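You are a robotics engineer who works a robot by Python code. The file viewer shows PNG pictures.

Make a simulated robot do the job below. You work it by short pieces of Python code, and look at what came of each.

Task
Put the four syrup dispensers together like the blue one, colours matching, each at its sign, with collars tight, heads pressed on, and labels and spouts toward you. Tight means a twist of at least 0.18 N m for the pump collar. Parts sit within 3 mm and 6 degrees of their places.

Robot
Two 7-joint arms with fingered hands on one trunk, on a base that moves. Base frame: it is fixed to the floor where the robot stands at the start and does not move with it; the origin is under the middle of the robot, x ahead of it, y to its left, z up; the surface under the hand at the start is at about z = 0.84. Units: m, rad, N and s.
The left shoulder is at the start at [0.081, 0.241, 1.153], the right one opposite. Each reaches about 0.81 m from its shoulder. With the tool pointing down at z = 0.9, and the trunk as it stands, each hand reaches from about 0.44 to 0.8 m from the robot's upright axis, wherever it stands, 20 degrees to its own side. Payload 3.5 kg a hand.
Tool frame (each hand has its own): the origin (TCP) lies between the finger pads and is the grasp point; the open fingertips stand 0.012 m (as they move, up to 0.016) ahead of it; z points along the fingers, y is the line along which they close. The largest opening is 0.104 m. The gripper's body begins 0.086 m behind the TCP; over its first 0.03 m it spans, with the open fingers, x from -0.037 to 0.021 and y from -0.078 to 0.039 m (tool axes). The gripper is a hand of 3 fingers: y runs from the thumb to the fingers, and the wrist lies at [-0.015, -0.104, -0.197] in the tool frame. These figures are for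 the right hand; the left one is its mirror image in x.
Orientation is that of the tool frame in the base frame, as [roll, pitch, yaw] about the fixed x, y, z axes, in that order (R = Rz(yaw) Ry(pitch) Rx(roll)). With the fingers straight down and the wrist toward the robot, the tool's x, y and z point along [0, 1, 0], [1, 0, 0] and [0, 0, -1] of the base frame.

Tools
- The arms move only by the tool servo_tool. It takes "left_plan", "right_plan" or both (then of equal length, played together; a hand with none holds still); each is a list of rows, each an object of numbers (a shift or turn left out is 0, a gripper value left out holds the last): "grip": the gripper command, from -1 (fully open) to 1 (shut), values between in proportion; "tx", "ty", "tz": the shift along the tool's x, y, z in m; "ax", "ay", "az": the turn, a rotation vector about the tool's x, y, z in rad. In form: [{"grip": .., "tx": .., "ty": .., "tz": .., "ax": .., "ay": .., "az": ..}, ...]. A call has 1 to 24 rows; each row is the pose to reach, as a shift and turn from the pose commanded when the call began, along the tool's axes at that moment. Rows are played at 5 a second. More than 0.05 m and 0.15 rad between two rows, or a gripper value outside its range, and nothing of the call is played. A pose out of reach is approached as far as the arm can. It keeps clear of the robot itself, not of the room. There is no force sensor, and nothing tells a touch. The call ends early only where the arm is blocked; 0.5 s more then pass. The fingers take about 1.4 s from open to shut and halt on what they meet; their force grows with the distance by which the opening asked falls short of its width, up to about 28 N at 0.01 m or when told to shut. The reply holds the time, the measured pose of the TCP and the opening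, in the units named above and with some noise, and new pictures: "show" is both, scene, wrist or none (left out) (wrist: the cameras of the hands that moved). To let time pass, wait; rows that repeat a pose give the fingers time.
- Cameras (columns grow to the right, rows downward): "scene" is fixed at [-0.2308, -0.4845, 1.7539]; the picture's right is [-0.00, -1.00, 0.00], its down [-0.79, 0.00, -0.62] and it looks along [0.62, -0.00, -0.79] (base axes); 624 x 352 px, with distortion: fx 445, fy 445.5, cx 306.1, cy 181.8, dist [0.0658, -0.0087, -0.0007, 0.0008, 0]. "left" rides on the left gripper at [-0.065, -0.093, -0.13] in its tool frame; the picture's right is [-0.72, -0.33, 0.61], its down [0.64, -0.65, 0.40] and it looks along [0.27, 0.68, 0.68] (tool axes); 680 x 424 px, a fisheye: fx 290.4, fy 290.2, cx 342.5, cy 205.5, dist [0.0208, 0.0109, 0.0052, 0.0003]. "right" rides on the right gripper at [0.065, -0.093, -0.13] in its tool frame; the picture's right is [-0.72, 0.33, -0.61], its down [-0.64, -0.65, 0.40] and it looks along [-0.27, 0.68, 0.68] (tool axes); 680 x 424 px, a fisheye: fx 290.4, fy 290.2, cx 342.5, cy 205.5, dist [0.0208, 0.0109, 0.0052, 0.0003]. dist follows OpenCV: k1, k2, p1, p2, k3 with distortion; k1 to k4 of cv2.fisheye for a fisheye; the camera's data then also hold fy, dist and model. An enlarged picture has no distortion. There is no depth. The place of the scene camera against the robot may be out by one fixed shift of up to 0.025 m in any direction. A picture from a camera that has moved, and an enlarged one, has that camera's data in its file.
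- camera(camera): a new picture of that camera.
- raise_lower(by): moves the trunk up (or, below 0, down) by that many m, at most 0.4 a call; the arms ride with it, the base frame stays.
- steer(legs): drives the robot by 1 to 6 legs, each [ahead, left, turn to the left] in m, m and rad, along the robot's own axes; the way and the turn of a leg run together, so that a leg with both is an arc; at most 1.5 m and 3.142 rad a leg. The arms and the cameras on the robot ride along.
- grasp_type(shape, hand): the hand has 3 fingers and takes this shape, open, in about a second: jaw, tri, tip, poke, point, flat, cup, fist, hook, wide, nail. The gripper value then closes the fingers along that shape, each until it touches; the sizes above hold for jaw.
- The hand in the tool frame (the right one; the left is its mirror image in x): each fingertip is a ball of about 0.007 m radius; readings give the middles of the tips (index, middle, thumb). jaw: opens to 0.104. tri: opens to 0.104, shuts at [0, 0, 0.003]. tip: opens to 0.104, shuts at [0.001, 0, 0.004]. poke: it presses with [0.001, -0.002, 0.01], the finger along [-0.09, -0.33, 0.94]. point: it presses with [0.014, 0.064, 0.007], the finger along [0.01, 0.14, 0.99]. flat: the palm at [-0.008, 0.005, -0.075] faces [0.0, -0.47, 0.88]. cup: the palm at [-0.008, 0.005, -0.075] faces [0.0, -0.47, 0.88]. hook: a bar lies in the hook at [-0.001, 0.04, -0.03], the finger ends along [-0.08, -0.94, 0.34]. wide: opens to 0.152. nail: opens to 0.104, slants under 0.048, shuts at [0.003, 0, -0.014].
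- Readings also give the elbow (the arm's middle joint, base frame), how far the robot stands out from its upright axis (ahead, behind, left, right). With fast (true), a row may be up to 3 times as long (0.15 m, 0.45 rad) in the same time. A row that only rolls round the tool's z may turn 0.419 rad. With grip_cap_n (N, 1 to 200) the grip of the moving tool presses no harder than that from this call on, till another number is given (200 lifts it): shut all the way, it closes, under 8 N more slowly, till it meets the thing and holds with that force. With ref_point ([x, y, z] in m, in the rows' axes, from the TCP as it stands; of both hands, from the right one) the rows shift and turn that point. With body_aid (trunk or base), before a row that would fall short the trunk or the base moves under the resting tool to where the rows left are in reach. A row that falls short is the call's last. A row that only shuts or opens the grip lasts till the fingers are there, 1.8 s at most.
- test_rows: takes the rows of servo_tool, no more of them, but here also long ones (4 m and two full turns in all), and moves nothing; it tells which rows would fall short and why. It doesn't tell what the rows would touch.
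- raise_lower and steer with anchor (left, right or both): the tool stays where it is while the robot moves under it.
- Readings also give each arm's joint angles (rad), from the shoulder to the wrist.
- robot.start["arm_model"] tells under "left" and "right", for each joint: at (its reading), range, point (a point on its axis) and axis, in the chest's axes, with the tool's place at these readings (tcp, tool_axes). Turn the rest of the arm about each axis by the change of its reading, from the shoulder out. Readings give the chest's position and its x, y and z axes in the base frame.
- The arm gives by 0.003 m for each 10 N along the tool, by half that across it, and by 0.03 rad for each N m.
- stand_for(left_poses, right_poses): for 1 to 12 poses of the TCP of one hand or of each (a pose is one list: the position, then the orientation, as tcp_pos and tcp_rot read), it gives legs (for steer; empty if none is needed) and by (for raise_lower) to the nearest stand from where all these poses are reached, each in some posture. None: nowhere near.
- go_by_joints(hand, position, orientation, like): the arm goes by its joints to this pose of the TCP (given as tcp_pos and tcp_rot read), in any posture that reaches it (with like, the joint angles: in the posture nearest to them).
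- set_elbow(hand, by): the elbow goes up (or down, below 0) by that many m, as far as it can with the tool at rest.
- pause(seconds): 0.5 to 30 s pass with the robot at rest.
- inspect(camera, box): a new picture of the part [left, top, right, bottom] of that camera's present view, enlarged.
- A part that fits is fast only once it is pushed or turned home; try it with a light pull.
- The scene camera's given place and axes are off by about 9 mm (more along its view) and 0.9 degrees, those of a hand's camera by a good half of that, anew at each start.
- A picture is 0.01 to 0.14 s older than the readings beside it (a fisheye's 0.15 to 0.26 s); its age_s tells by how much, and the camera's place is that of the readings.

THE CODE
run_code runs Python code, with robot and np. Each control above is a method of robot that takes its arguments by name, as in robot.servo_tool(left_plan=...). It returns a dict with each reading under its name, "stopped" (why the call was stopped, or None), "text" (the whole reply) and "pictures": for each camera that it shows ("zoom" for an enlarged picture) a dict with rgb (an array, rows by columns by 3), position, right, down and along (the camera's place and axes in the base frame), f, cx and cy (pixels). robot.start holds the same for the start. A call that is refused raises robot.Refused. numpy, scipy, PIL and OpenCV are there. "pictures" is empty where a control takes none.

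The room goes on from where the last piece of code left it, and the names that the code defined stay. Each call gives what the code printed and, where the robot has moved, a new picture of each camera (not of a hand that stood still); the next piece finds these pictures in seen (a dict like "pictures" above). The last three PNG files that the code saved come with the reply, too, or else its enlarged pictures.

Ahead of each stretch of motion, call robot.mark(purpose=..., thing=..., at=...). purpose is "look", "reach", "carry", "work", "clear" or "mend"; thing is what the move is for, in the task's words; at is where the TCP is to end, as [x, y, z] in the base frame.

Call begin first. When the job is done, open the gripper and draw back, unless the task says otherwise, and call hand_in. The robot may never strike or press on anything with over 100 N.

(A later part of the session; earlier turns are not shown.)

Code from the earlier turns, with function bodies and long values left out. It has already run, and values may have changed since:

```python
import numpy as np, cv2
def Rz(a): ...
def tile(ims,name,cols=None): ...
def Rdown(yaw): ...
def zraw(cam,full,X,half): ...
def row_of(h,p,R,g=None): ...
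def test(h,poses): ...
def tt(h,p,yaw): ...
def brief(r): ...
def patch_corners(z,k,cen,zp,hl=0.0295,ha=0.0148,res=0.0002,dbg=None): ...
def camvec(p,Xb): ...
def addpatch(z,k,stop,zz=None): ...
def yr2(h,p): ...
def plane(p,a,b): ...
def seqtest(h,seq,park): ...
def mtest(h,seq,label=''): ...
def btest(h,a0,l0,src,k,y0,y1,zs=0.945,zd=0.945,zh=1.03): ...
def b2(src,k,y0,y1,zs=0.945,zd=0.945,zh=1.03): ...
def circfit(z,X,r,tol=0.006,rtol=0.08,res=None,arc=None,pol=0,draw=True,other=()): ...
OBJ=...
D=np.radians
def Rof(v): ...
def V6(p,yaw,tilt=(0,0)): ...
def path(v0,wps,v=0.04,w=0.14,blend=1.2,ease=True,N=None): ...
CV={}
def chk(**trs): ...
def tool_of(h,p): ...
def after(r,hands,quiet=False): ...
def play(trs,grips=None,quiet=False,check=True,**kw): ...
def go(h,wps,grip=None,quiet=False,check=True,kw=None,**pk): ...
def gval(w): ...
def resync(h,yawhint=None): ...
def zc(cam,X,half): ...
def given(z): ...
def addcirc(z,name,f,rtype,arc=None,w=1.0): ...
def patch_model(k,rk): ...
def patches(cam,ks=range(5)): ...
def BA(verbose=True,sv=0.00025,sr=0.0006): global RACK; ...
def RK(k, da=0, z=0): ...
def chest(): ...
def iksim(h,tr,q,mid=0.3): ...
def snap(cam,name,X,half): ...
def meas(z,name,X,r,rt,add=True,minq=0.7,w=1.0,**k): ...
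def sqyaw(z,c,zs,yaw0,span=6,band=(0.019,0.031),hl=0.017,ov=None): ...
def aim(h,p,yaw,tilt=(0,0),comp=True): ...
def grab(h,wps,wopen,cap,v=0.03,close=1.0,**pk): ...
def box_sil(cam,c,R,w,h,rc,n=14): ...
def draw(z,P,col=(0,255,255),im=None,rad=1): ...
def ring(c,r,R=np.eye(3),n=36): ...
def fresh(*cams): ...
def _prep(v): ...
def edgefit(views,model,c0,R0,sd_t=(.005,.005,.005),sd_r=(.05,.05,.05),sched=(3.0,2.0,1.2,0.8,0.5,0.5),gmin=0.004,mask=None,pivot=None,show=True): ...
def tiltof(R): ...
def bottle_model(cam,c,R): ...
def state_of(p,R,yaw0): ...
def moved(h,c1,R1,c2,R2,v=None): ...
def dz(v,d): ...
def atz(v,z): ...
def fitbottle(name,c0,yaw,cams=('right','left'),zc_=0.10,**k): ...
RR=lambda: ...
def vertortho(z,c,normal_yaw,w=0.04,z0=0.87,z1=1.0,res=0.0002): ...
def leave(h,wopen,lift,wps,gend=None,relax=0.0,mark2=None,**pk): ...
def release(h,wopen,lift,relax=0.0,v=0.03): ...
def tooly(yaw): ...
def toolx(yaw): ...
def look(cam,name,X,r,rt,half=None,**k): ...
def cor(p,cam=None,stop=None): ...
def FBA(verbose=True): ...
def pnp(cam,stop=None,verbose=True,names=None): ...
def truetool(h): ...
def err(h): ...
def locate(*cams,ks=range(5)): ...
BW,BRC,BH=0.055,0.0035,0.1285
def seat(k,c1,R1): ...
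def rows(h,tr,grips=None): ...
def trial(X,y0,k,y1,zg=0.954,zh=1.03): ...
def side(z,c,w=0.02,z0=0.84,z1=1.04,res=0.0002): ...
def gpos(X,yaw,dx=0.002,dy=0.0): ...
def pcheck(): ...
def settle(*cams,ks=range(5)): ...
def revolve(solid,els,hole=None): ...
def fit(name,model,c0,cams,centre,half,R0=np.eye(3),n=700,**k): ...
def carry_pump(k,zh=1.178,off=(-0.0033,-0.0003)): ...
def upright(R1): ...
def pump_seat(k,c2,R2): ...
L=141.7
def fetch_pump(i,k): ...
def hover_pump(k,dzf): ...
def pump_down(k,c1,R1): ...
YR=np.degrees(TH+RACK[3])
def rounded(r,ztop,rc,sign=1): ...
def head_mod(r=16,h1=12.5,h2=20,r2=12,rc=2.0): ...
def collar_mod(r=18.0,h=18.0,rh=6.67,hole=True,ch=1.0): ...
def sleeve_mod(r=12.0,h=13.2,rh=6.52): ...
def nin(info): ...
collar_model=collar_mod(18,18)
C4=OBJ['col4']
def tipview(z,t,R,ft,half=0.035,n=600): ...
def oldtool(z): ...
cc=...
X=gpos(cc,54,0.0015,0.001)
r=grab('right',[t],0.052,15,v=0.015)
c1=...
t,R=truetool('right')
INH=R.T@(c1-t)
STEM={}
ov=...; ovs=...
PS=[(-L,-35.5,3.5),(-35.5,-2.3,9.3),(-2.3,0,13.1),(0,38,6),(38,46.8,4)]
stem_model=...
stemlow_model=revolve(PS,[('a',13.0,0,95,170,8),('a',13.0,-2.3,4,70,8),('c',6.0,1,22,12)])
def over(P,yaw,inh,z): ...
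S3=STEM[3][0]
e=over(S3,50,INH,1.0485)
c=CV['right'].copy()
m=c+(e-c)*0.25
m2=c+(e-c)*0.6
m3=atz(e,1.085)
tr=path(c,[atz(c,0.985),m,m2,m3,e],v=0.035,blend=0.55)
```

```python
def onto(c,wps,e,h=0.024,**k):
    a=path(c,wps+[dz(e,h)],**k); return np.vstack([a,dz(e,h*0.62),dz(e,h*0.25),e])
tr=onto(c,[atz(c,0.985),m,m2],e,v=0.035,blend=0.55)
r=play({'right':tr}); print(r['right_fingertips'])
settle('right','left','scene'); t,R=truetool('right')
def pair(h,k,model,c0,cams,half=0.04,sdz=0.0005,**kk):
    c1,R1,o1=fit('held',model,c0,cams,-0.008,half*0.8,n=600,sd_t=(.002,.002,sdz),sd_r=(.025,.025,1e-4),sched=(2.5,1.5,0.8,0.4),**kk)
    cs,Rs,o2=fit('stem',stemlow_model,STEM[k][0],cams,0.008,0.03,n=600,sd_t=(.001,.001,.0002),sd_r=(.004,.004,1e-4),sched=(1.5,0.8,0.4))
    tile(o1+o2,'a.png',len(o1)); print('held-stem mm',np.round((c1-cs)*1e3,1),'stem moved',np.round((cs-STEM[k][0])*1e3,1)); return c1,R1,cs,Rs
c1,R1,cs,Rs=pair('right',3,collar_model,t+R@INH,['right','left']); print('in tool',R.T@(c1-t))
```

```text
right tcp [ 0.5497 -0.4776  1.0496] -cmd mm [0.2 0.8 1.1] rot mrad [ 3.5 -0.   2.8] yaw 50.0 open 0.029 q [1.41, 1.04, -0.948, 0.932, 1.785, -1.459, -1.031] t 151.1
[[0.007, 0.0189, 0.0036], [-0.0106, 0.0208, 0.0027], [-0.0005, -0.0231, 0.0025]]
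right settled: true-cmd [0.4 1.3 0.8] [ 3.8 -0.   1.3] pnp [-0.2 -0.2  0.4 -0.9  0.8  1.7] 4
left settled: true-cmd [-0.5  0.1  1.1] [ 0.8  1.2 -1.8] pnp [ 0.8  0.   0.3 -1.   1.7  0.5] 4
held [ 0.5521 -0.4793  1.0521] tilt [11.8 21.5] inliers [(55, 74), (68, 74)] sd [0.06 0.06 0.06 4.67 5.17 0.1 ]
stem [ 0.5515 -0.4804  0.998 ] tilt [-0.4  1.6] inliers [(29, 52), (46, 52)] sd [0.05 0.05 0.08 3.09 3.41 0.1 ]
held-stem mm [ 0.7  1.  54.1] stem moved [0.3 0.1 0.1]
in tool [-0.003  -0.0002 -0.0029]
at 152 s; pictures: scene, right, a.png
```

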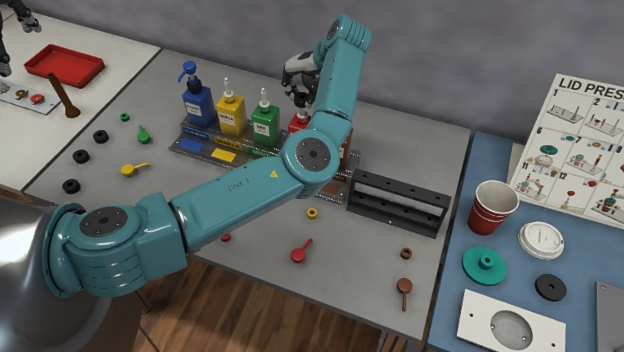

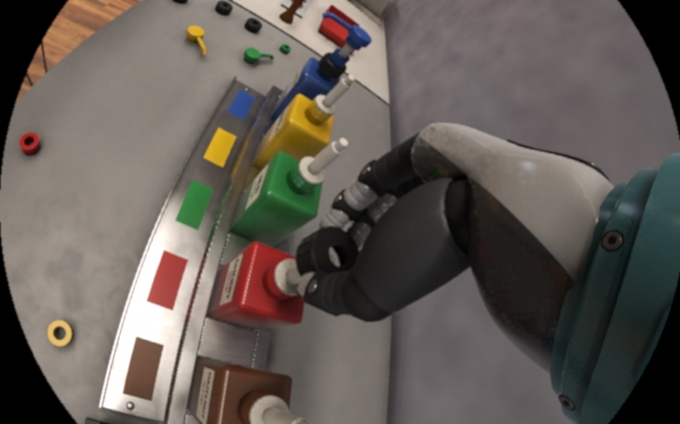

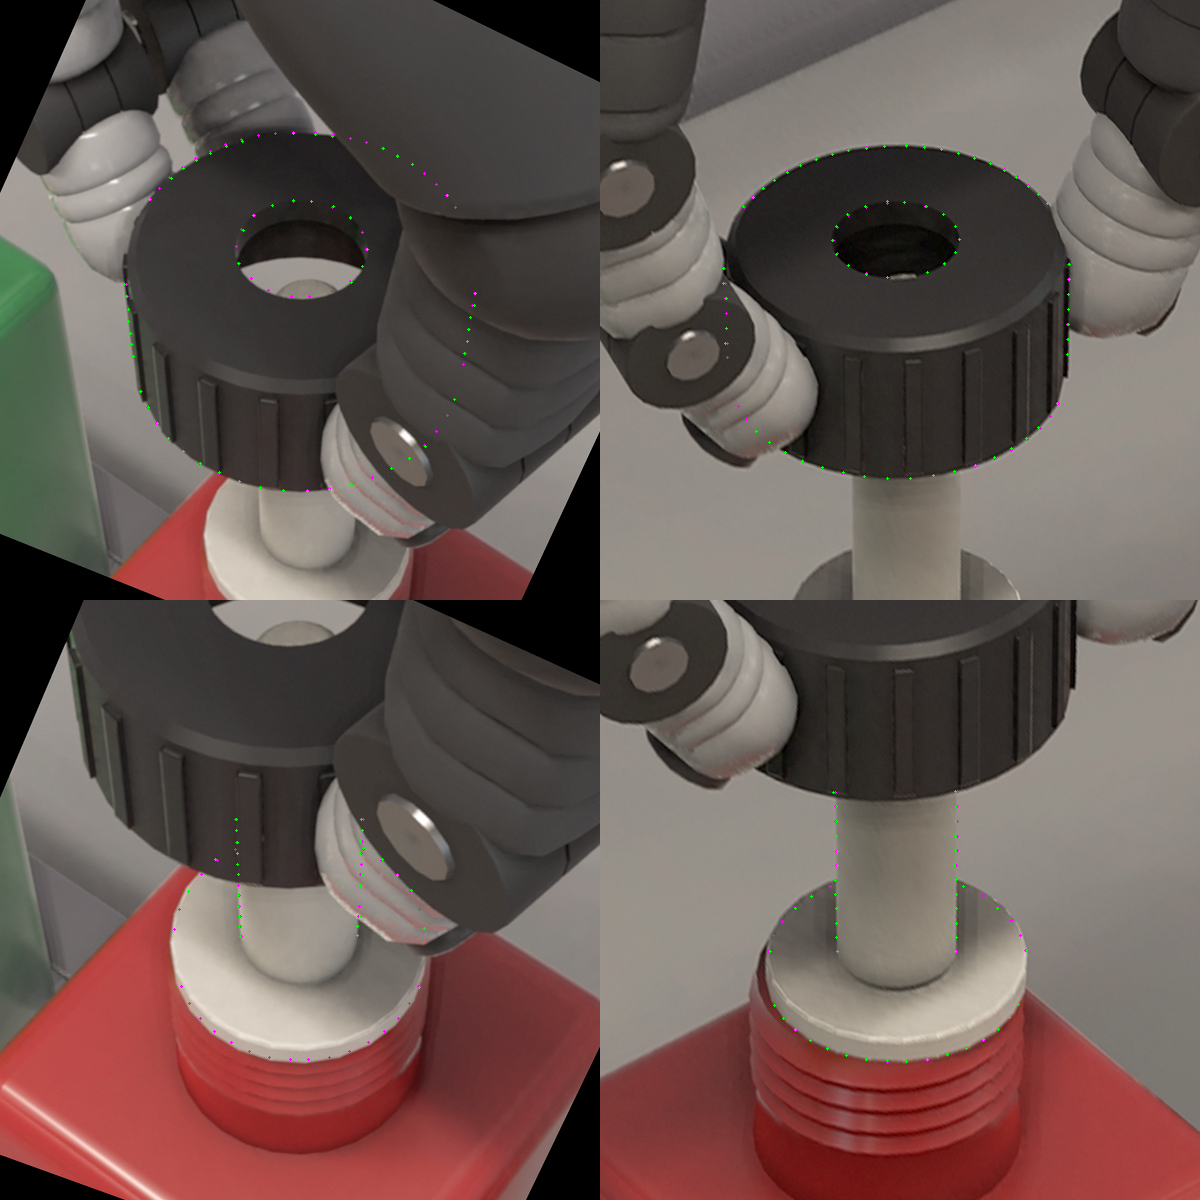

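```python
M=OBJ['m3']; print(M,cs)
ta=moved('right',c1,R1,np.array([cs[0],cs[1],1.050]),upright(R1)); mid=(M+cs)/2
tb=moved('right',c1,R1,np.array([cs[0],cs[1],1.028]),upright(R1)); tc=moved('right',c1,R1,np.array([mid[0],mid[1],1.008]),upright(R1))
tr=np.vstack([ta,dz(ta,-0.004),path(dz(ta,-0.004),[tb,tc],v=0.007,blend=0.3)]); print(len(tr))
r=play({'right':tr}); print(r['right_fingertips'])
settle('right','left'); t,R=truetool('right')
def collar_now(h,c0,cams,hole=False,name='collar',**k):
    c1,R1,ov=fit(name,collar_mod(18,18,hole=hole),c0,cams,-0.004,0.036,n=650,sd_t=(.002,.002,.002),sd_r=(.02,.02,1e-4),sched=(2.5,1.5,0.8,0.4)); tile(ov,'a.png')
    t,R=truetool(h); print('in tool',R.T@(c1-t)); return c1,R1
c2,R2=collar_now('right',t+R@INH,['right','left'],True)
```

```text
[ 0.5524 -0.4801  0.9957] [ 0.5515 -0.4804  0.998 ]
10
right tcp [ 0.549  -0.4777  1.0085] -cmd mm [-0.3  1.7  4.3] rot mrad [ 4.1 -6.8  3.2] yaw 50.0 open 0.0293 q [1.29, 1.063, -0.929, 0.976, 1.806, -1.351, -1.077] t 153.8
[[0.007, 0.0189, 0.0036], [-0.0115, 0.0207, 0.0037], [-0.0005, -0.0231, 0.0025]]
right settled: true-cmd [0.1 1.9 4.8] [ 4.9 -8.   2.4] pnp [ 0.5 -0.3 -0.1 -0.7  1.1  0.8] 4
left settled: true-cmd [-1.4  0.9  0.6] [-0.5  0.  -2.5] pnp [-0.1  0.1 -0.2 -0.   0.3  1.5] 4
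collar [ 0.5512 -0.48    1.0128] tilt [22.6 -9.3] inliers [(38, 74), (47, 74)] sd [0.08 0.06 0.07 5.71 7.97 0.1 ]
in tool [-0.003  -0.0007 -0.0036]
at 154 s; pictures: scene, right, a.png
```

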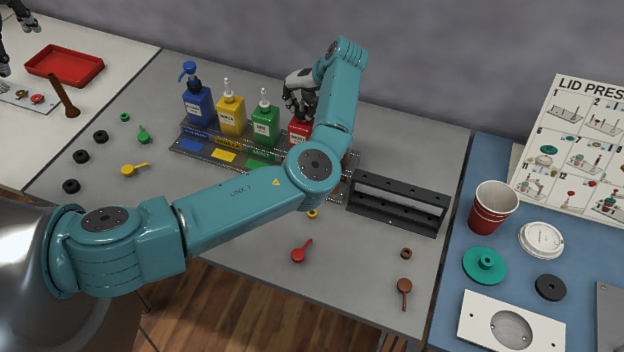

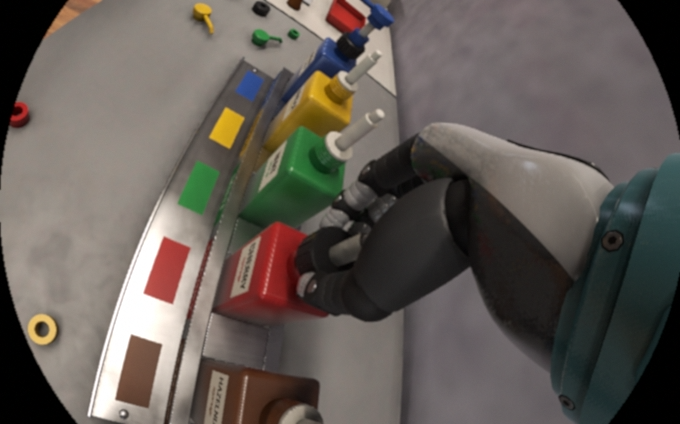

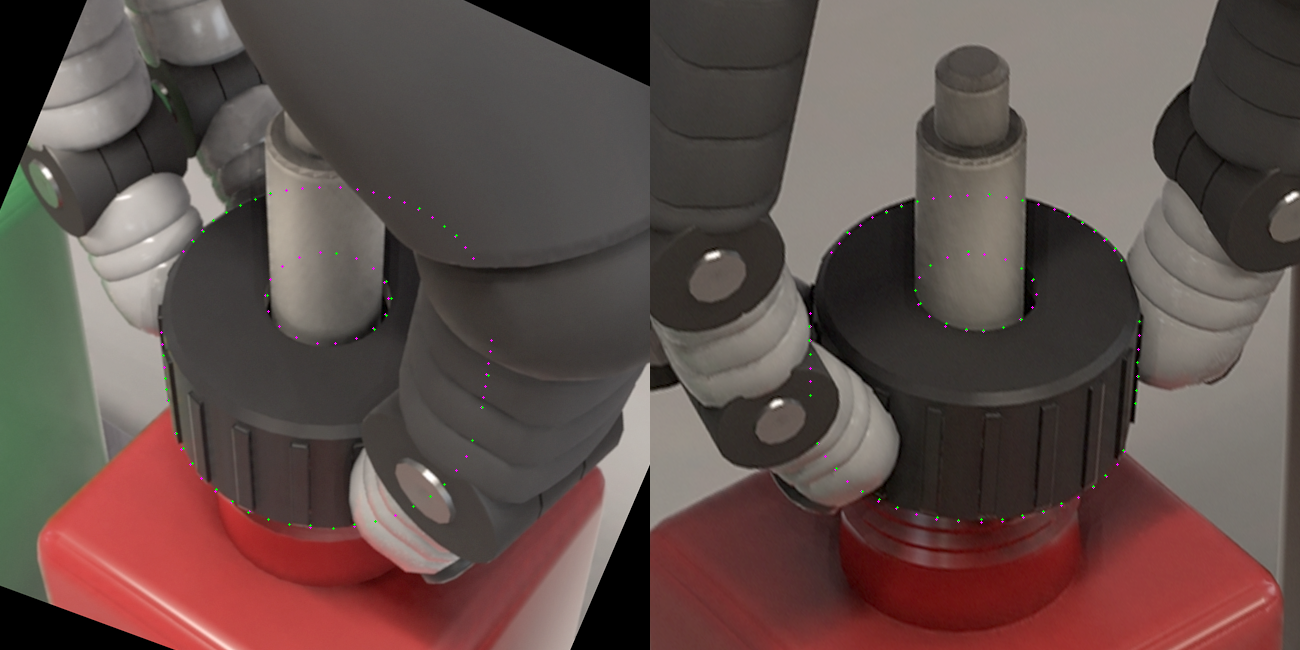

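```python
def neck_now(k,cams,name='neck'):
    def model(cam,c,R):
        P,N=box_sil(cam,c-R[:,2]*0.1497,R,BW-0.0004,0.128,0.0035); ok=P[:,2]>0.07; P=list(P[ok]-[0,0,0.1497]); N=list(N[ok])
        P2,N2=revolve([(-22,0,13)],[('a',13,-21.7,4,80,12),('c',13,-20.5,-16,4)])(cam,c,R)
        return np.vstack([P,P2]),np.vstack([N,N2])
    c_,R_,ov=fit(name,model,OBJ['m%d'%k],cams,-0.025,0.05,R0=Rz(D(YR)),n=650,sd_t=(.002,.002,.0004),sd_r=(.004,.004,.05),sched=(2.5,1.5,0.8,0.4)); tile(ov,'b.png')
    print('  bottle yaw-rack %.1f'%(np.degrees(np.arctan2(R_[1,0],R_[0,0]))-YR),'off pocket (a,l)',np.round(Rz(D(YR)).T@(c_-RK(k))*1e3,1)[:2]); return c_,R_
cn,Rn=neck_now(3,['right','left']); print('collar-neck',np.round((c2-R2[:,2]*0.018-cn)*1e3,1))
```

```text
neck [ 0.5523 -0.4793  0.9951] tilt [-4.  -0.7] inliers [(53, 86), (54, 86)] sd [0.08 0.08 0.08 1.69 1.8  3.4 ]
  bottle yaw-rack -1.8 off pocket (a,l) [0.7 0.1]
collar-neck [-0.9 -0.3 -0.3]
at 154 s; pictures: b.png
```

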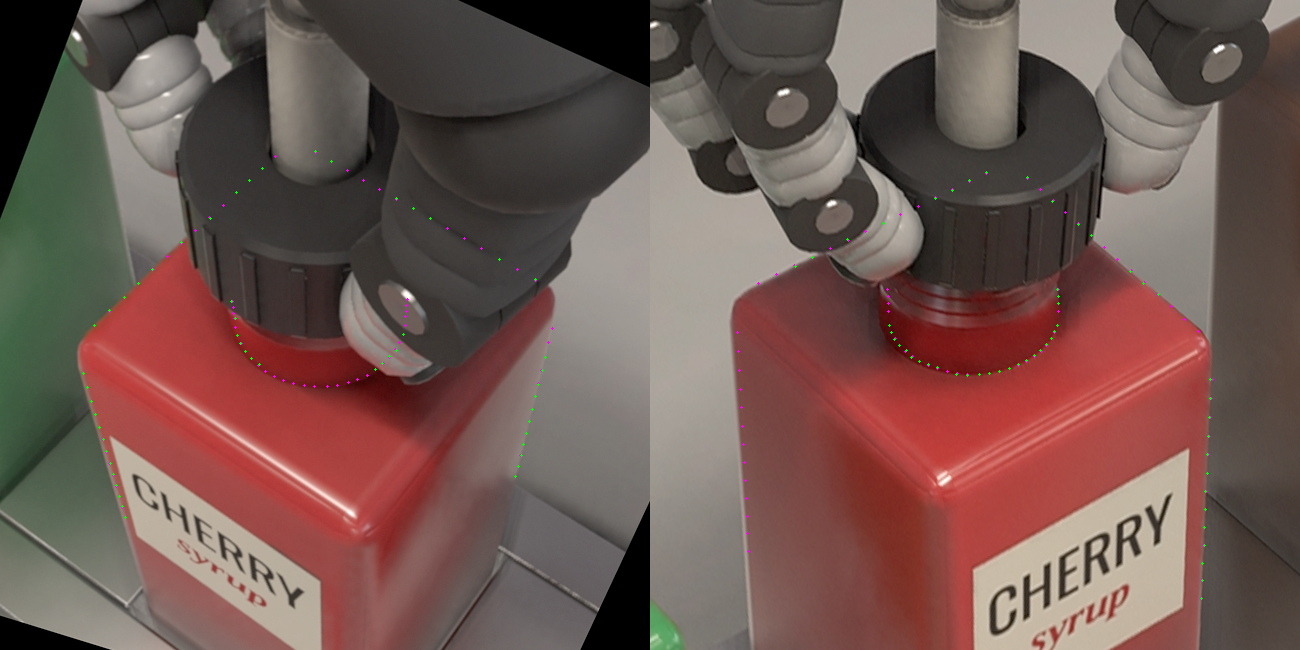

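```python
c=CV['right'].copy(); a=c.copy(); a[2]+=0.0045; b=a.copy(); b[0]+=0.0010; b[1]+=0.0008; b[4]-=0.010; b[5]-=0.003
r=play({'right':np.vstack([a,b,dz(b,-0.002),dz(b,-0.004)])}); print(r['right_fingertips'])
settle('right','left'); t,R=truetool('right')
c2,R2=collar_now('right',t+R@INH,['right','left'],True); cn,Rn=neck_now(3,['right','left']); print('collar-neck',np.round((c2-R2[:,2]*0.018-cn)*1e3,1))
```

```text
right tcp [ 0.5508 -0.4776  1.006 ] -cmd mm [0.5 1.  1.2] rot mrad [5.1 0.8 4.1] yaw 50.0 open 0.0279 q [1.286, 1.061, -0.932, 0.984, 1.796, -1.347, -1.072] t 155.5
[[0.0054, 0.019, 0.0045], [-0.0115, 0.0207, 0.0037], [0.0013, -0.0227, 0.0026]]
right settled: true-cmd [-0.4  1.2  1. ] [4.4 3.5 3.5] pnp [-0.3 -0.3 -0.4 -1.5 -2.   0.9] 4
left settled: true-cmd [-1.1 -0.1  1. ] [ 1.2  0.2 -2. ] pnp [-0.6  0.2 -0.1  0.3 -0.8  1.8] 5
collar [ 0.5515 -0.4799  1.0087] tilt [-9.6 -6.4] inliers [(46, 74), (46, 74)] sd [0.07 0.07 0.07 7.   6.64 0.1 ]
in tool [-0.0028 -0.0009 -0.0028]
neck [ 0.5515 -0.4797  0.9953] tilt [0.1 1.4] inliers [(51, 86), (61, 86)] sd [0.08 0.07 0.07 1.59 1.67 3.61]
  bottle yaw-rack -1.0 off pocket (a,l) [ 0.1 -0.5]
collar-neck [ 0.1 -0.3 -4.6]
at 156 s; pictures: scene, right, a.png, b.png
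```

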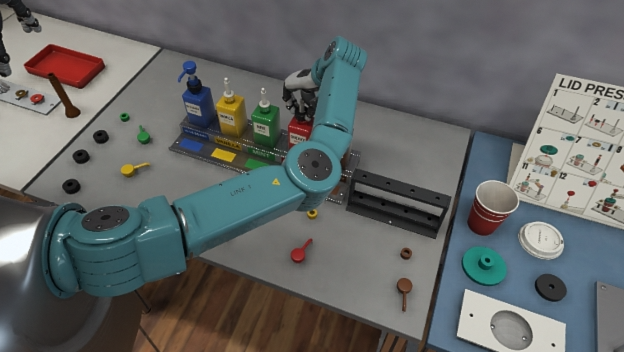

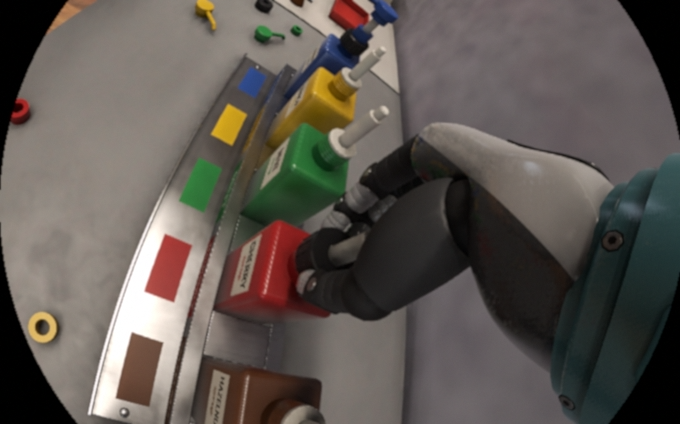

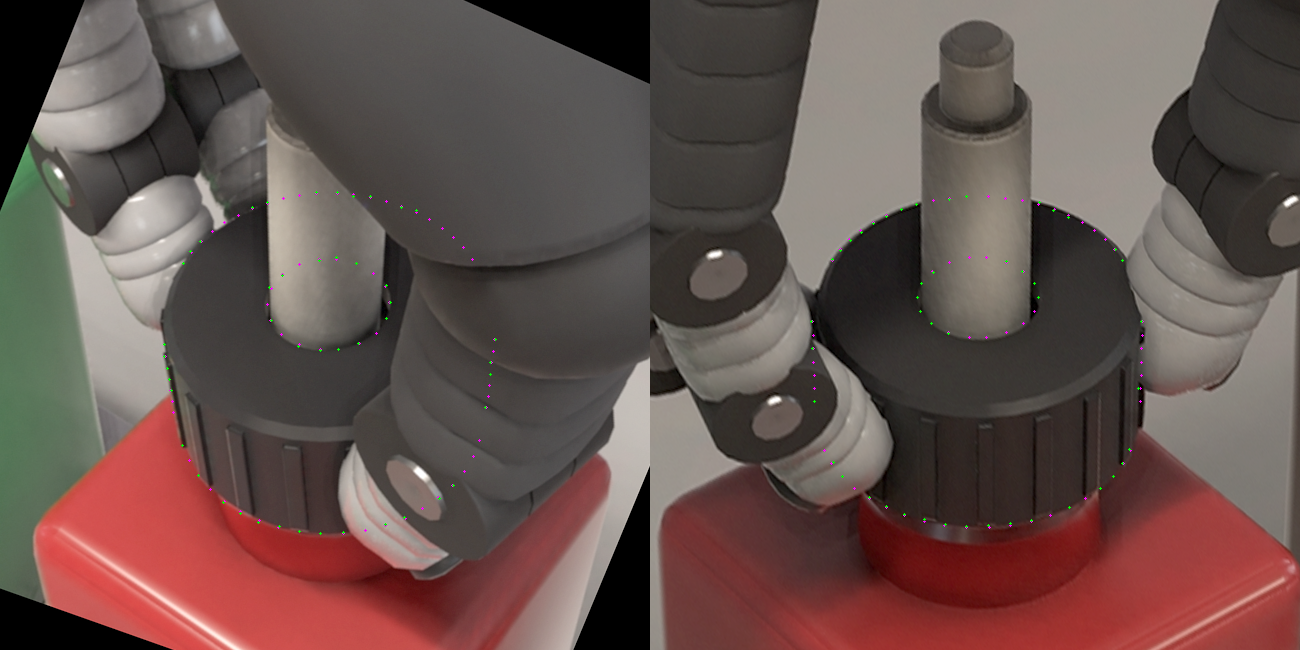

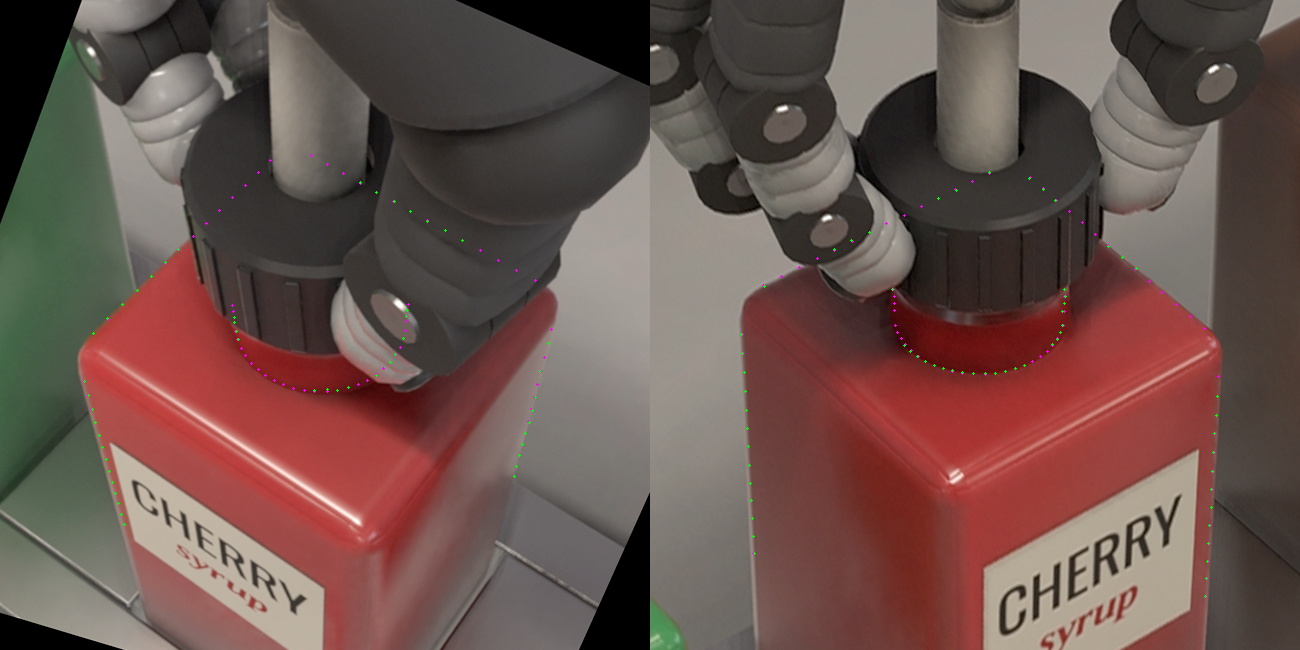

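```python
c=CV['right'].copy()
r=play({'right':np.vstack([dz(c,-0.002),dz(c,-0.0038),dz(c,-0.0045)])}); print(r['right_fingertips'])
settle('right','left'); t,R=truetool('right')
c2,R2=collar_now('right',t+R@INH,['right','left'],True)
```

```text
right tcp [ 0.5503 -0.4776  1.0043] -cmd mm [-0.  1.  4.] rot mrad [ 4.5 -0.7  2.9] yaw 50.0 open 0.0285 q [1.279, 1.061, -0.929, 0.986, 1.798, -1.34, -1.073] t 156.7
[[0.0063, 0.0192, 0.0038], [-0.0116, 0.0214, 0.0027], [0.0002, -0.0223, 0.0025]]
right settled: true-cmd [-0.3  1.8  3.8] [ 5.4 -0.2  2.7] pnp [-0.4 -0.5  0.2  0.5 -0.8  0.8] 4
left settled: true-cmd [-1.4  0.1  1.1] [ 1.1 -0.1 -2. ] pnp [-0.5  0.2 -0.1  0.2 -0.8  1.9] 5
collar [ 0.552  -0.4797  1.0076] tilt [ 2.9 13.7] inliers [(52, 74), (60, 74)] sd [0.06 0.05 0.06 4.84 5.32 0.1 ]
in tool [-0.0034 -0.0009 -0.0034]
at 157 s; pictures: scene, a.png
```

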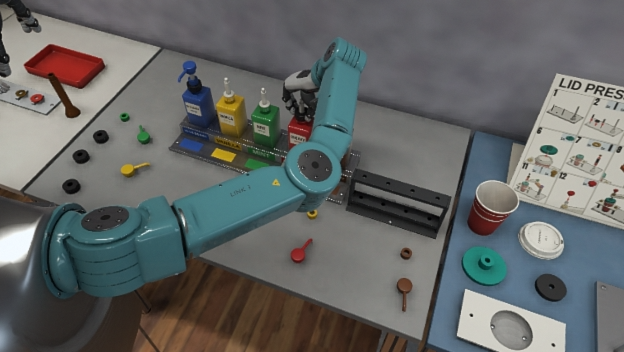

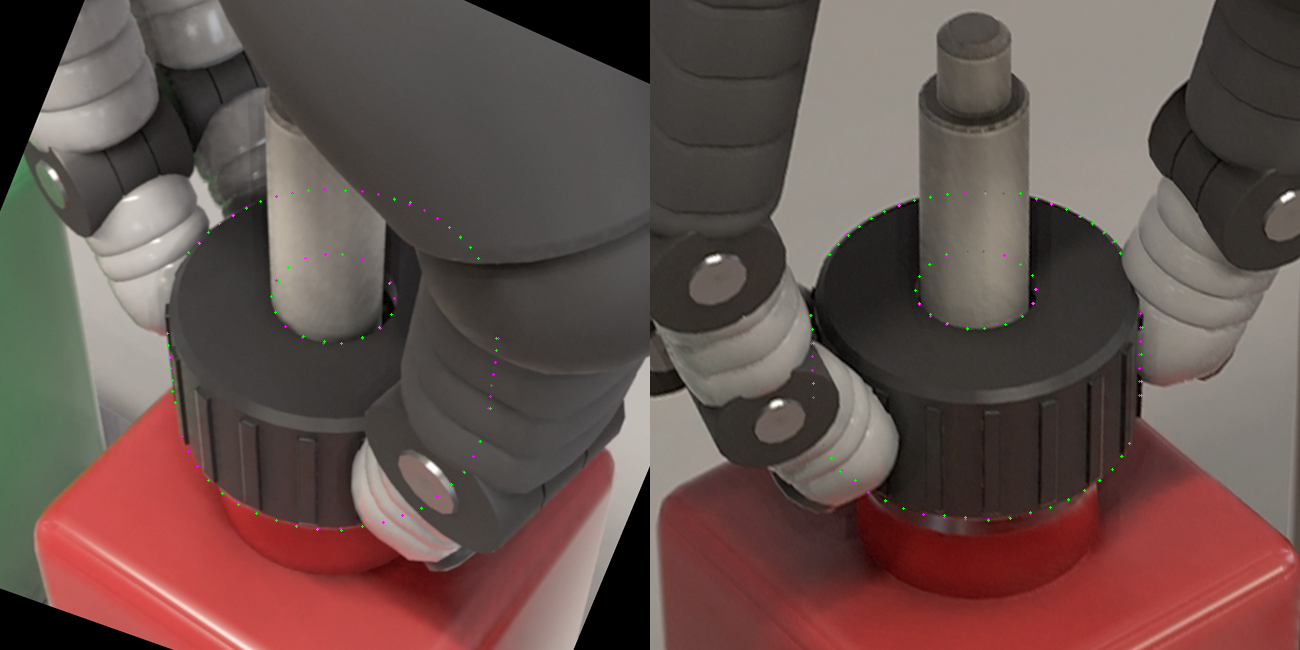

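```python
def stroke(h,axis,inh,y1,z1,efun=None,w=0.148,z0=None):
    c=CV[h].copy(); y0=np.degrees(c[3]); ys=np.degrees(path(V6([0,0,0],y0),[V6([0,0,0],y1)],w=w,ease=(0.5,0.5))[:,3]); out=[]
    def ideal(y,z):
        v=over(axis,y,inh,z)
        if efun is not None: v[:2]-=efun(y)
        return v
    d0=c-ideal(y0,c[2]); z0=c[2] if z0 is None else z0
    for i,y in enumerate(ys):
        f=(y-y0)/(y1-y0); v=ideal(y,z0+(z1-z0)*f); v[:2]+=d0[:2]*max(0,1-f*3); v[2]+=(c[2]-z0)*max(0,1-f*8)
        v[4:]=Rz(D(y-y0))[:2,:2]@c[4:]*max(0,1-f*2); out.append(v)
    return np.array(out)
eR3=lambda y: 1e-3*np.array([np.interp(y,[-110,-21,50],[-1.2,0,-0.2]),np.interp(y,[-110,-21,50],[0.5,-0.3,1.4])])
INH=np.array([-0.003,-0.0007,-0.0032]); AX=RK(3,0,1.0)
robot.mark(purpose='work',thing='screw the pump collar onto the red bottle',at=[float(AX[0]),float(AX[1]),0.999])
z0=CV['right'][2]+0.001
tr=stroke('right',AX,INH,-110,z0-0.0013,eR3,z0=z0); print(len(tr)); print(tr[[0,1,5,-1]])
r=play({'right':tr}); print(r['right_fingertips'])
settle('right','left','scene'); t,R=truetool('right')
c2,R2=collar_now('right',t+R@INH,['right','left','scene'],True); cn,Rn=neck_now(3,['scene','left'])
```

```text
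20
[[ 0.5505 -0.4783  1.0005  0.7992 -0.0223 -0.0216]
 [ 0.5508 -0.4778  1.0008  0.6522 -0.0224 -0.0161]
 [ 0.5522 -0.4765  1.0009  0.0643 -0.0138 -0.0005]
 [ 0.5554 -0.4813  1.     -1.9199  0.      0.    ]]
right tcp [ 0.5534 -0.4805  1.0025] -cmd mm [-1.9  0.9  2.5] rot mrad [-0.8  0.8  1.1] yaw -110.0 open 0.0289 q [1.436, 0.714, -1.148, 1.019, 0.691, -2.014, 1.998] t 161.8
[[0.0063, 0.0192, 0.0038], [-0.0116, 0.0214, 0.0027], [0.0009, -0.0214, 0.0034]]
right settled: true-cmd [-1.9  0.8  2.6] [-0.9  1.   0.4] pnp [0. 0. 0. 0. 0. 0.] 0
left settled: true-cmd [-1.4  0.1  1.1] [ 1.1 -0.2 -2. ] pnp [-0.5  0.2 -0.1  0.3 -0.9  1.8] 5
collar [ 0.551 -0.479  1.006] tilt [  7.8 -10.2] inliers [(52, 74), (45, 74), (43, 74)] sd [0.05 0.05 0.05 5.5  4.72 0.1 ]
in tool [-0.0028 -0.0006 -0.0034]
neck [ 0.5508 -0.479   0.9951] tilt [-0.8 -2.8] inliers [(43, 86), (56, 86)] sd [0.1  0.09 0.08 2.26 1.87 3.75]
  bottle yaw-rack -1.4 off pocket (a,l) [-0.8 -0.1]
at 162 s; pictures: scene, right, a.png, b.png
```

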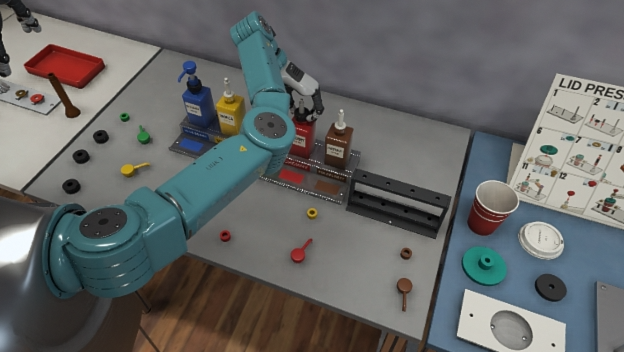

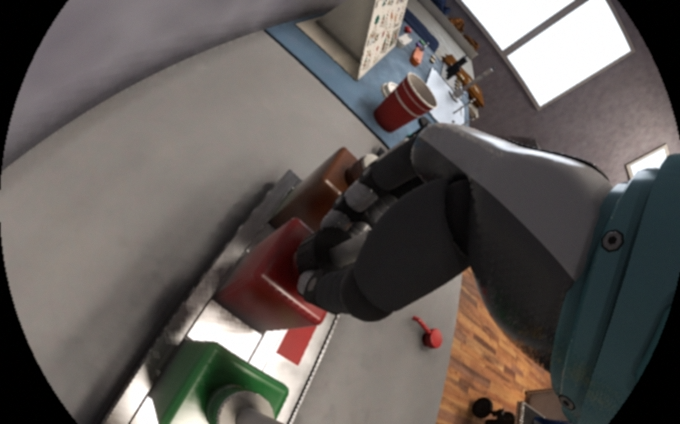

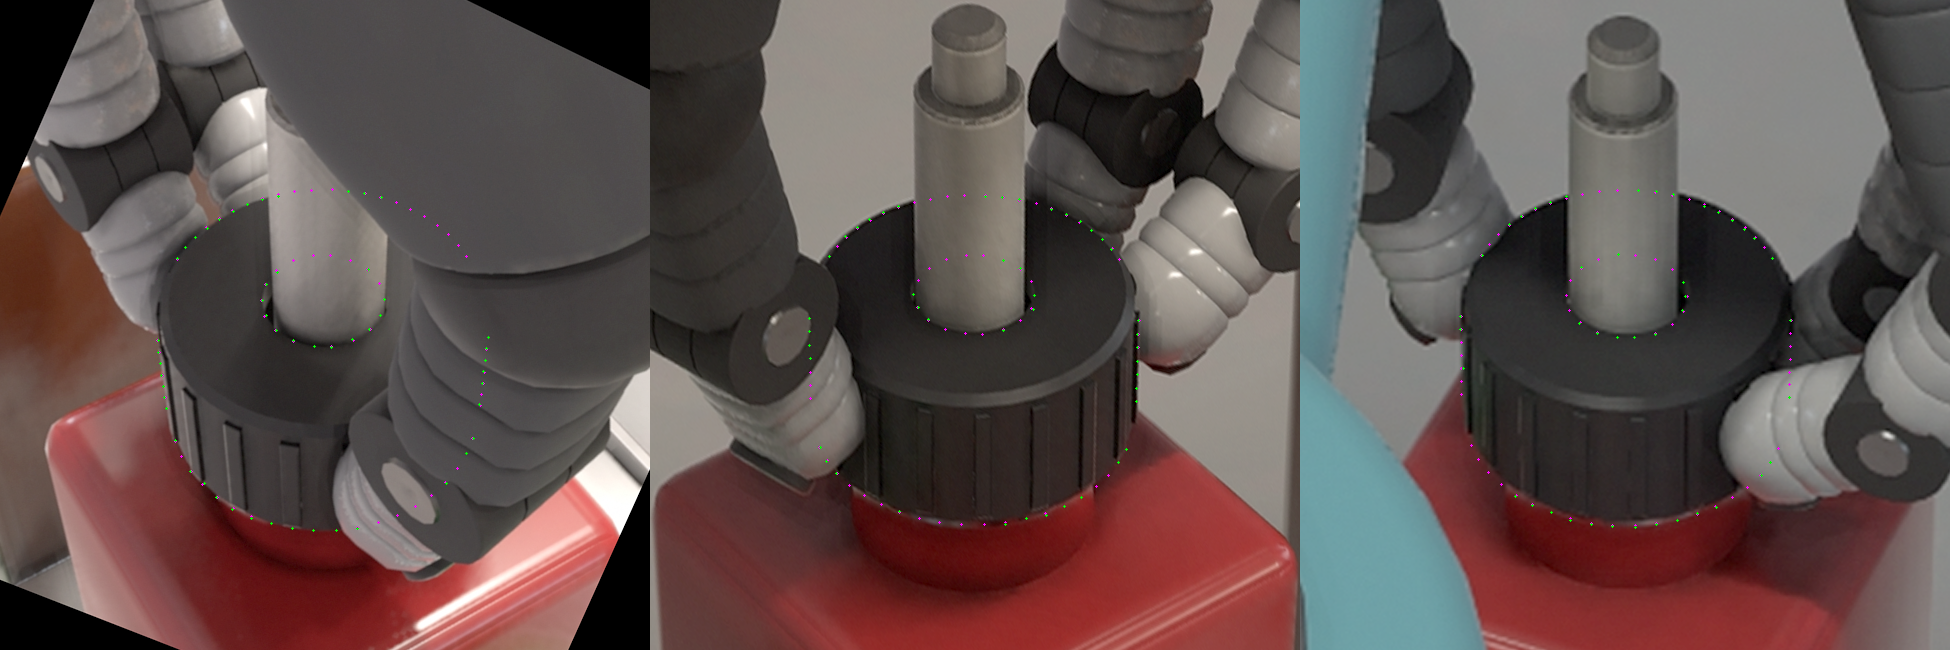

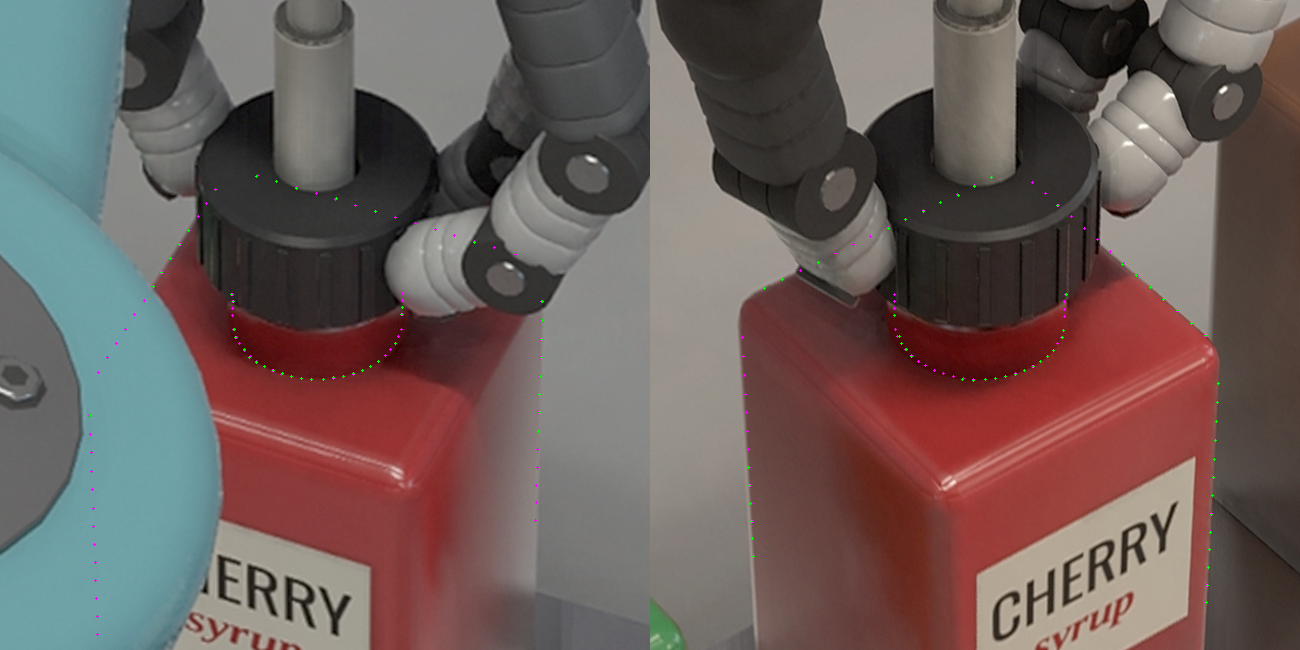

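```python
def regrip(h,axis,inh,y1,z,efun,cap,wopen=0.052):
    c=CV[h].copy(); y0=np.degrees(c[3]); em=(efun(y0)+efun(y1))/2
    ctr=V6([axis[0]-em[0],axis[1]-em[1],z],y0); n=int(np.ceil(abs(D(y1-y0))/0.36))+1
    u=np.r_[0.5,np.ones(n-2),0.5]; ys=y0+(y1-y0)*np.cumsum(u)/u.sum()
    e=over(axis,y1,inh,z); e[:2]-=efun(y1); a=c.copy(); a[2]=z; a[4:]=0
    tr=np.vstack([a,ctr]+[V6(ctr[:3],y) for y in ys]+[e,e,e]); g=[gval(wopen)]*(len(tr)-1)+[1.0]
    return play({h:tr},{h:g},grip_cap_n=cap)
eR3=lambda y: 1e-3*np.array([np.interp(y,[-110,-21,50],[-1.7,0,-0.2]),np.interp(y,[-110,-21,50],[0.7,-0.3,1.4])])
r=regrip('right',AX,INH,50,1.0018,eR3,12); print(r['right_fingertips'])
tr=stroke('right',AX,INH,-105,1.0018-0.0018,eR3)
r=play({'right':tr}); print(r['right_fingertips'])
settle('right','left','scene'); t,R=truetool('right')
c2,R2=collar_now('right',t+R@INH,['right','left','scene'],True); cn,Rn=neck_now(3,['scene','left'])
```

```text
right tcp [ 0.5492 -0.4771  1.0025] -cmd mm [-0.7  1.   0.7] rot mrad [ 3.2 -1.8 -0.4] yaw 50.0 open 0.0291 q [1.346, 1.059, -1.04, 0.942, 1.868, -1.337, -1.087] t 166.9
[[0.0059, 0.0186, 0.0037], [-0.0112, 0.02, 0.0043], [-0.0009, -0.0237, 0.003]]
right tcp [ 0.5565 -0.4803  1.0001] -cmd mm [0.6 1.  0.1] rot mrad [-3.5 -3.3  0.4] yaw -105.0 open 0.0276 q [1.456, 0.757, -1.222, 1.089, 0.744, -1.967, 1.979] t 171.3
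[[0.0056, 0.0178, 0.0039], [-0.011, 0.02, 0.0026], [-0.0009, -0.0237, 0.003]]
right settled: true-cmd [0.6 1.  0. ] [-4.1 -2.9  2.7] pnp [0. 0. 0. 0. 0. 0.] 0
left settled: true-cmd [-1.2 -0.4  1.2] [ 1.4  0.1 -2.2] pnp [-0.5  0.2 -0.1  0.3 -0.8  2. ] 5
collar [ 0.5532 -0.478   1.0045] tilt [-7.9  9.8] inliers [(41, 74), (47, 74), (56, 74)] sd [0.05 0.05 0.05 5.68 5.32 0.1 ]
in tool [-0.0037 -0.0013 -0.0044]
neck [ 0.552  -0.4786  0.9953] tilt [-2.2  4.1] inliers [(40, 86), (52, 86)] sd [0.1  0.08 0.08 1.94 1.85 4.5 ]
  bottle yaw-rack -0.7 off pocket (a,l) [0.2 0.7]
at 172 s; pictures: scene, right, a.png, b.png
```

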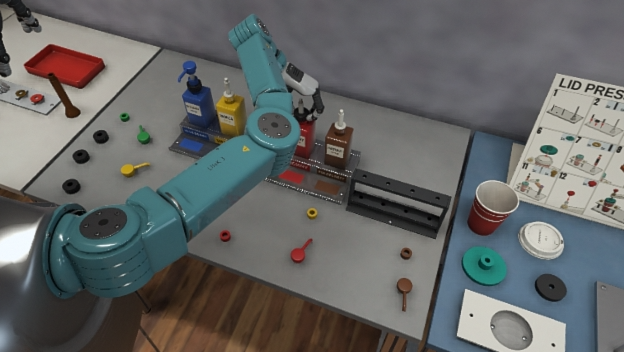

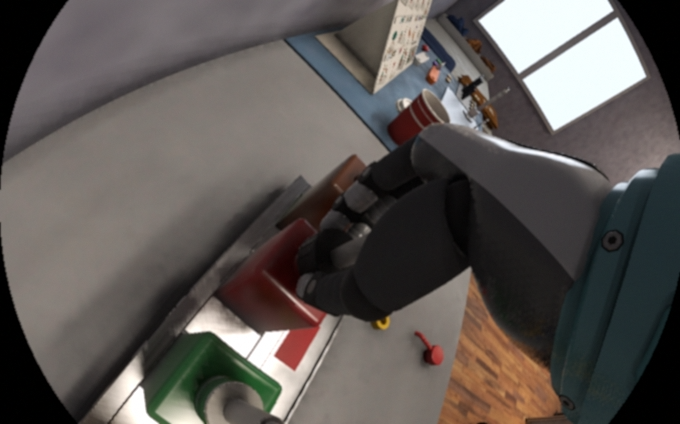

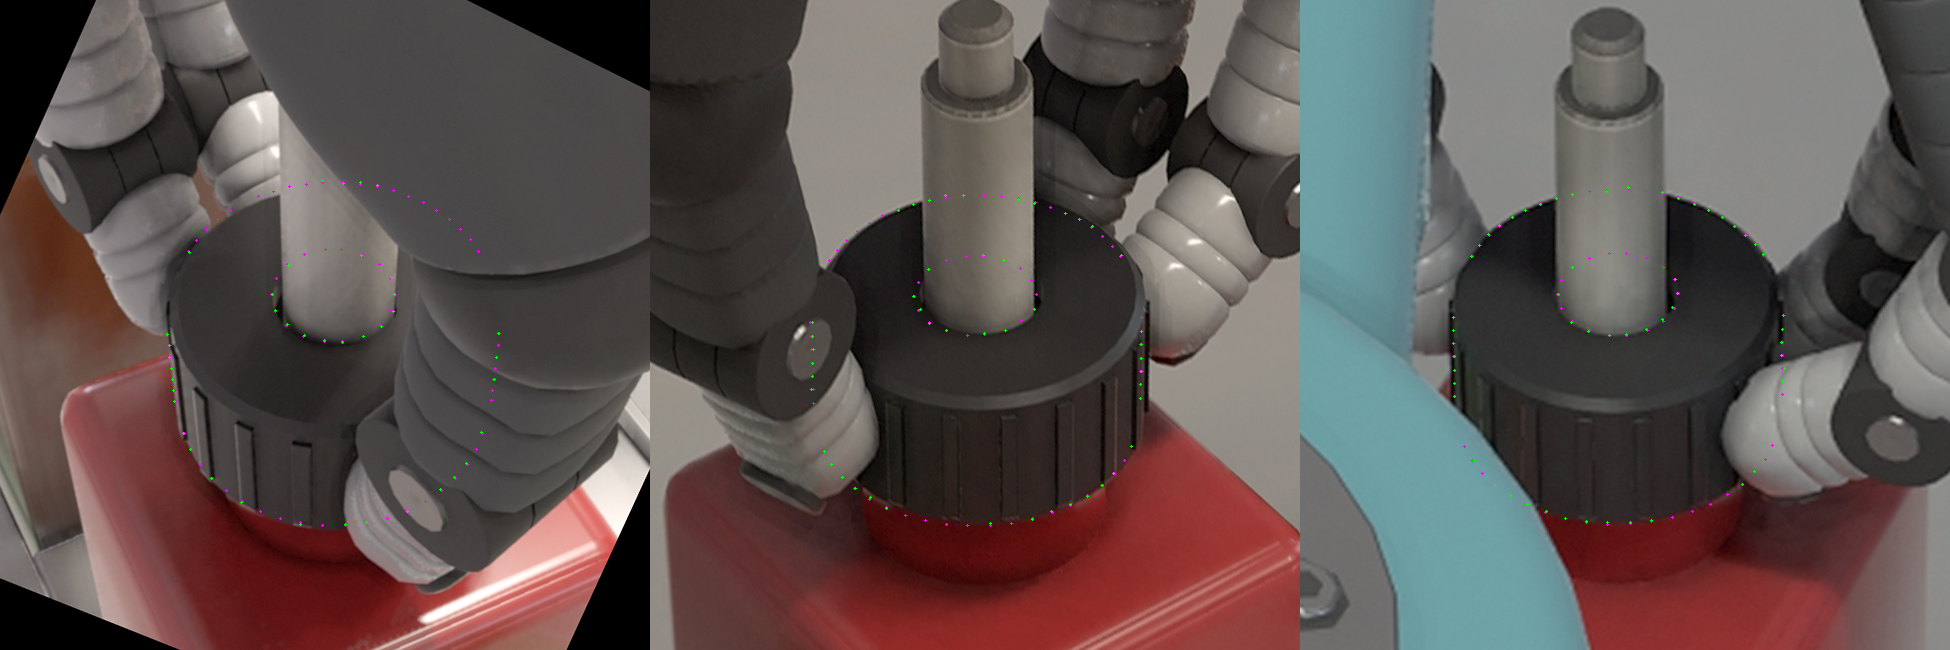

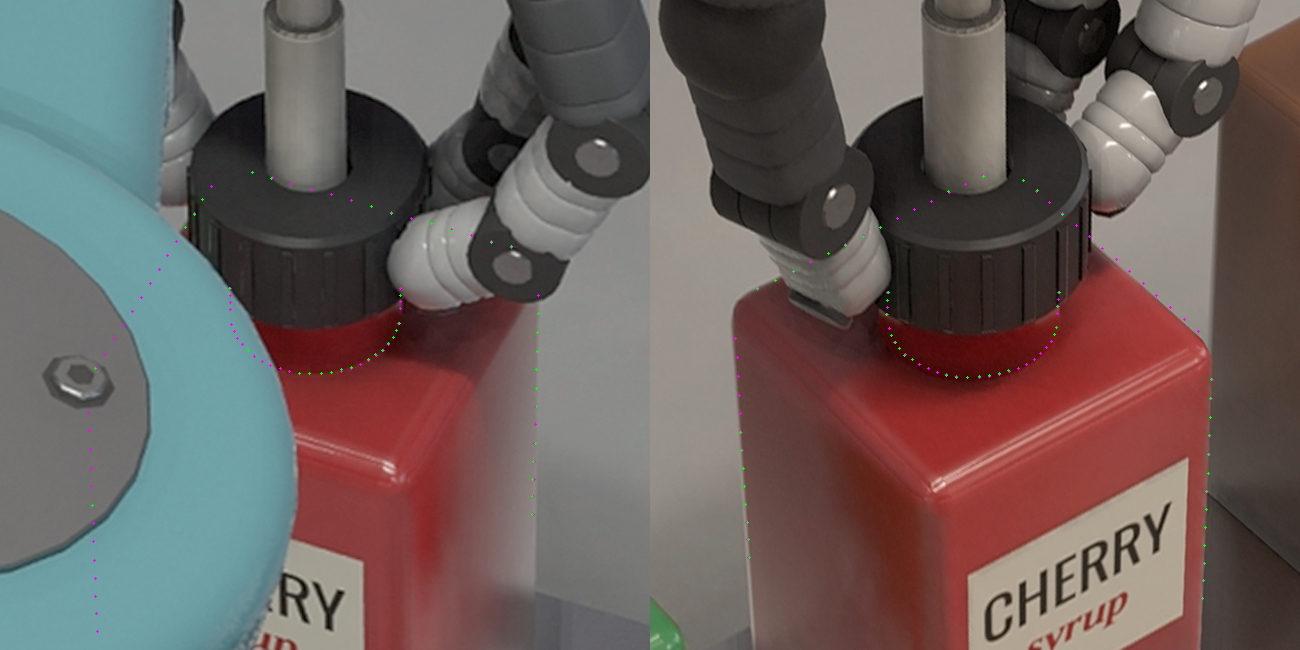

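```python
eR3=lambda y: 1e-3*np.array([np.interp(y,[-110,-21,50],[-0.5,0,-0.4]),np.interp(y,[-110,-21,50],[0.9,0,1.2])])
r=regrip('right',AX,INH,50,1.0003,eR3,12); print(r['right_fingertips'])
tr=stroke('right',AX,INH,-105,1.0003-0.0015,eR3)
r=play({'right':tr}); print(r['right_fingertips'])
settle('right','left','scene'); t,R=truetool('right')
c2,R2=collar_now('right',t+R@INH,['left','scene'],True); cn,Rn=neck_now(3,['scene','left'])
```

```text
right tcp [ 0.5505 -0.4772  0.9996] -cmd mm [ 0.3  0.7 -0.7] rot mrad [ 1.8 -0.9  4.3] yaw 50.0 open 0.0305 q [1.353, 1.054, -1.052, 0.929, 1.874, -1.339, -1.1] t 177.3
[[0.0061, 0.0202, 0.0045], [-0.0111, 0.0208, 0.0041], [0.0005, -0.0219, 0.0025]]
right tcp [ 0.5553 -0.4783  0.9999] -cmd mm [0.6 3.2 1.1] rot mrad [-2.3  3.5  1.2] yaw -105.0 open 0.0285 q [1.461, 0.761, -1.239, 1.093, 0.757, -1.967, 1.983] t 181.9
[[0.0061, 0.0202, 0.0045], [-0.0111, 0.0208, 0.0041], [0.0011, -0.0219, 0.0021]]
right settled: true-cmd [-0.1  1.9  0.7] [0.6 0.4 4.8] pnp [0. 0. 0. 0. 0. 0.] 0
left settled: true-cmd [-1.1 -0.4  1. ] [ 1.3  0.3 -1.6] pnp [-0.4  0.2 -0.1  0.  -1.   1.6] 4
collar [ 0.5519 -0.4792  1.0036] tilt [ 5.4 11.1] inliers [(53, 74), (53, 74)] sd [0.07 0.06 0.07 5.44 5.33 0.1 ]
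in tool [-0.0028  0.0003 -0.0041]
neck [ 0.5515 -0.4794  0.9948] tilt [-2.  -2.3] inliers [(49, 86), (56, 86)] sd [0.09 0.09 0.08 2.01 1.91 3.37]
  bottle yaw-rack -1.7 off pocket (a,l) [ 0.  -0.2]
at 182 s; pictures: scene, a.png, b.png
```

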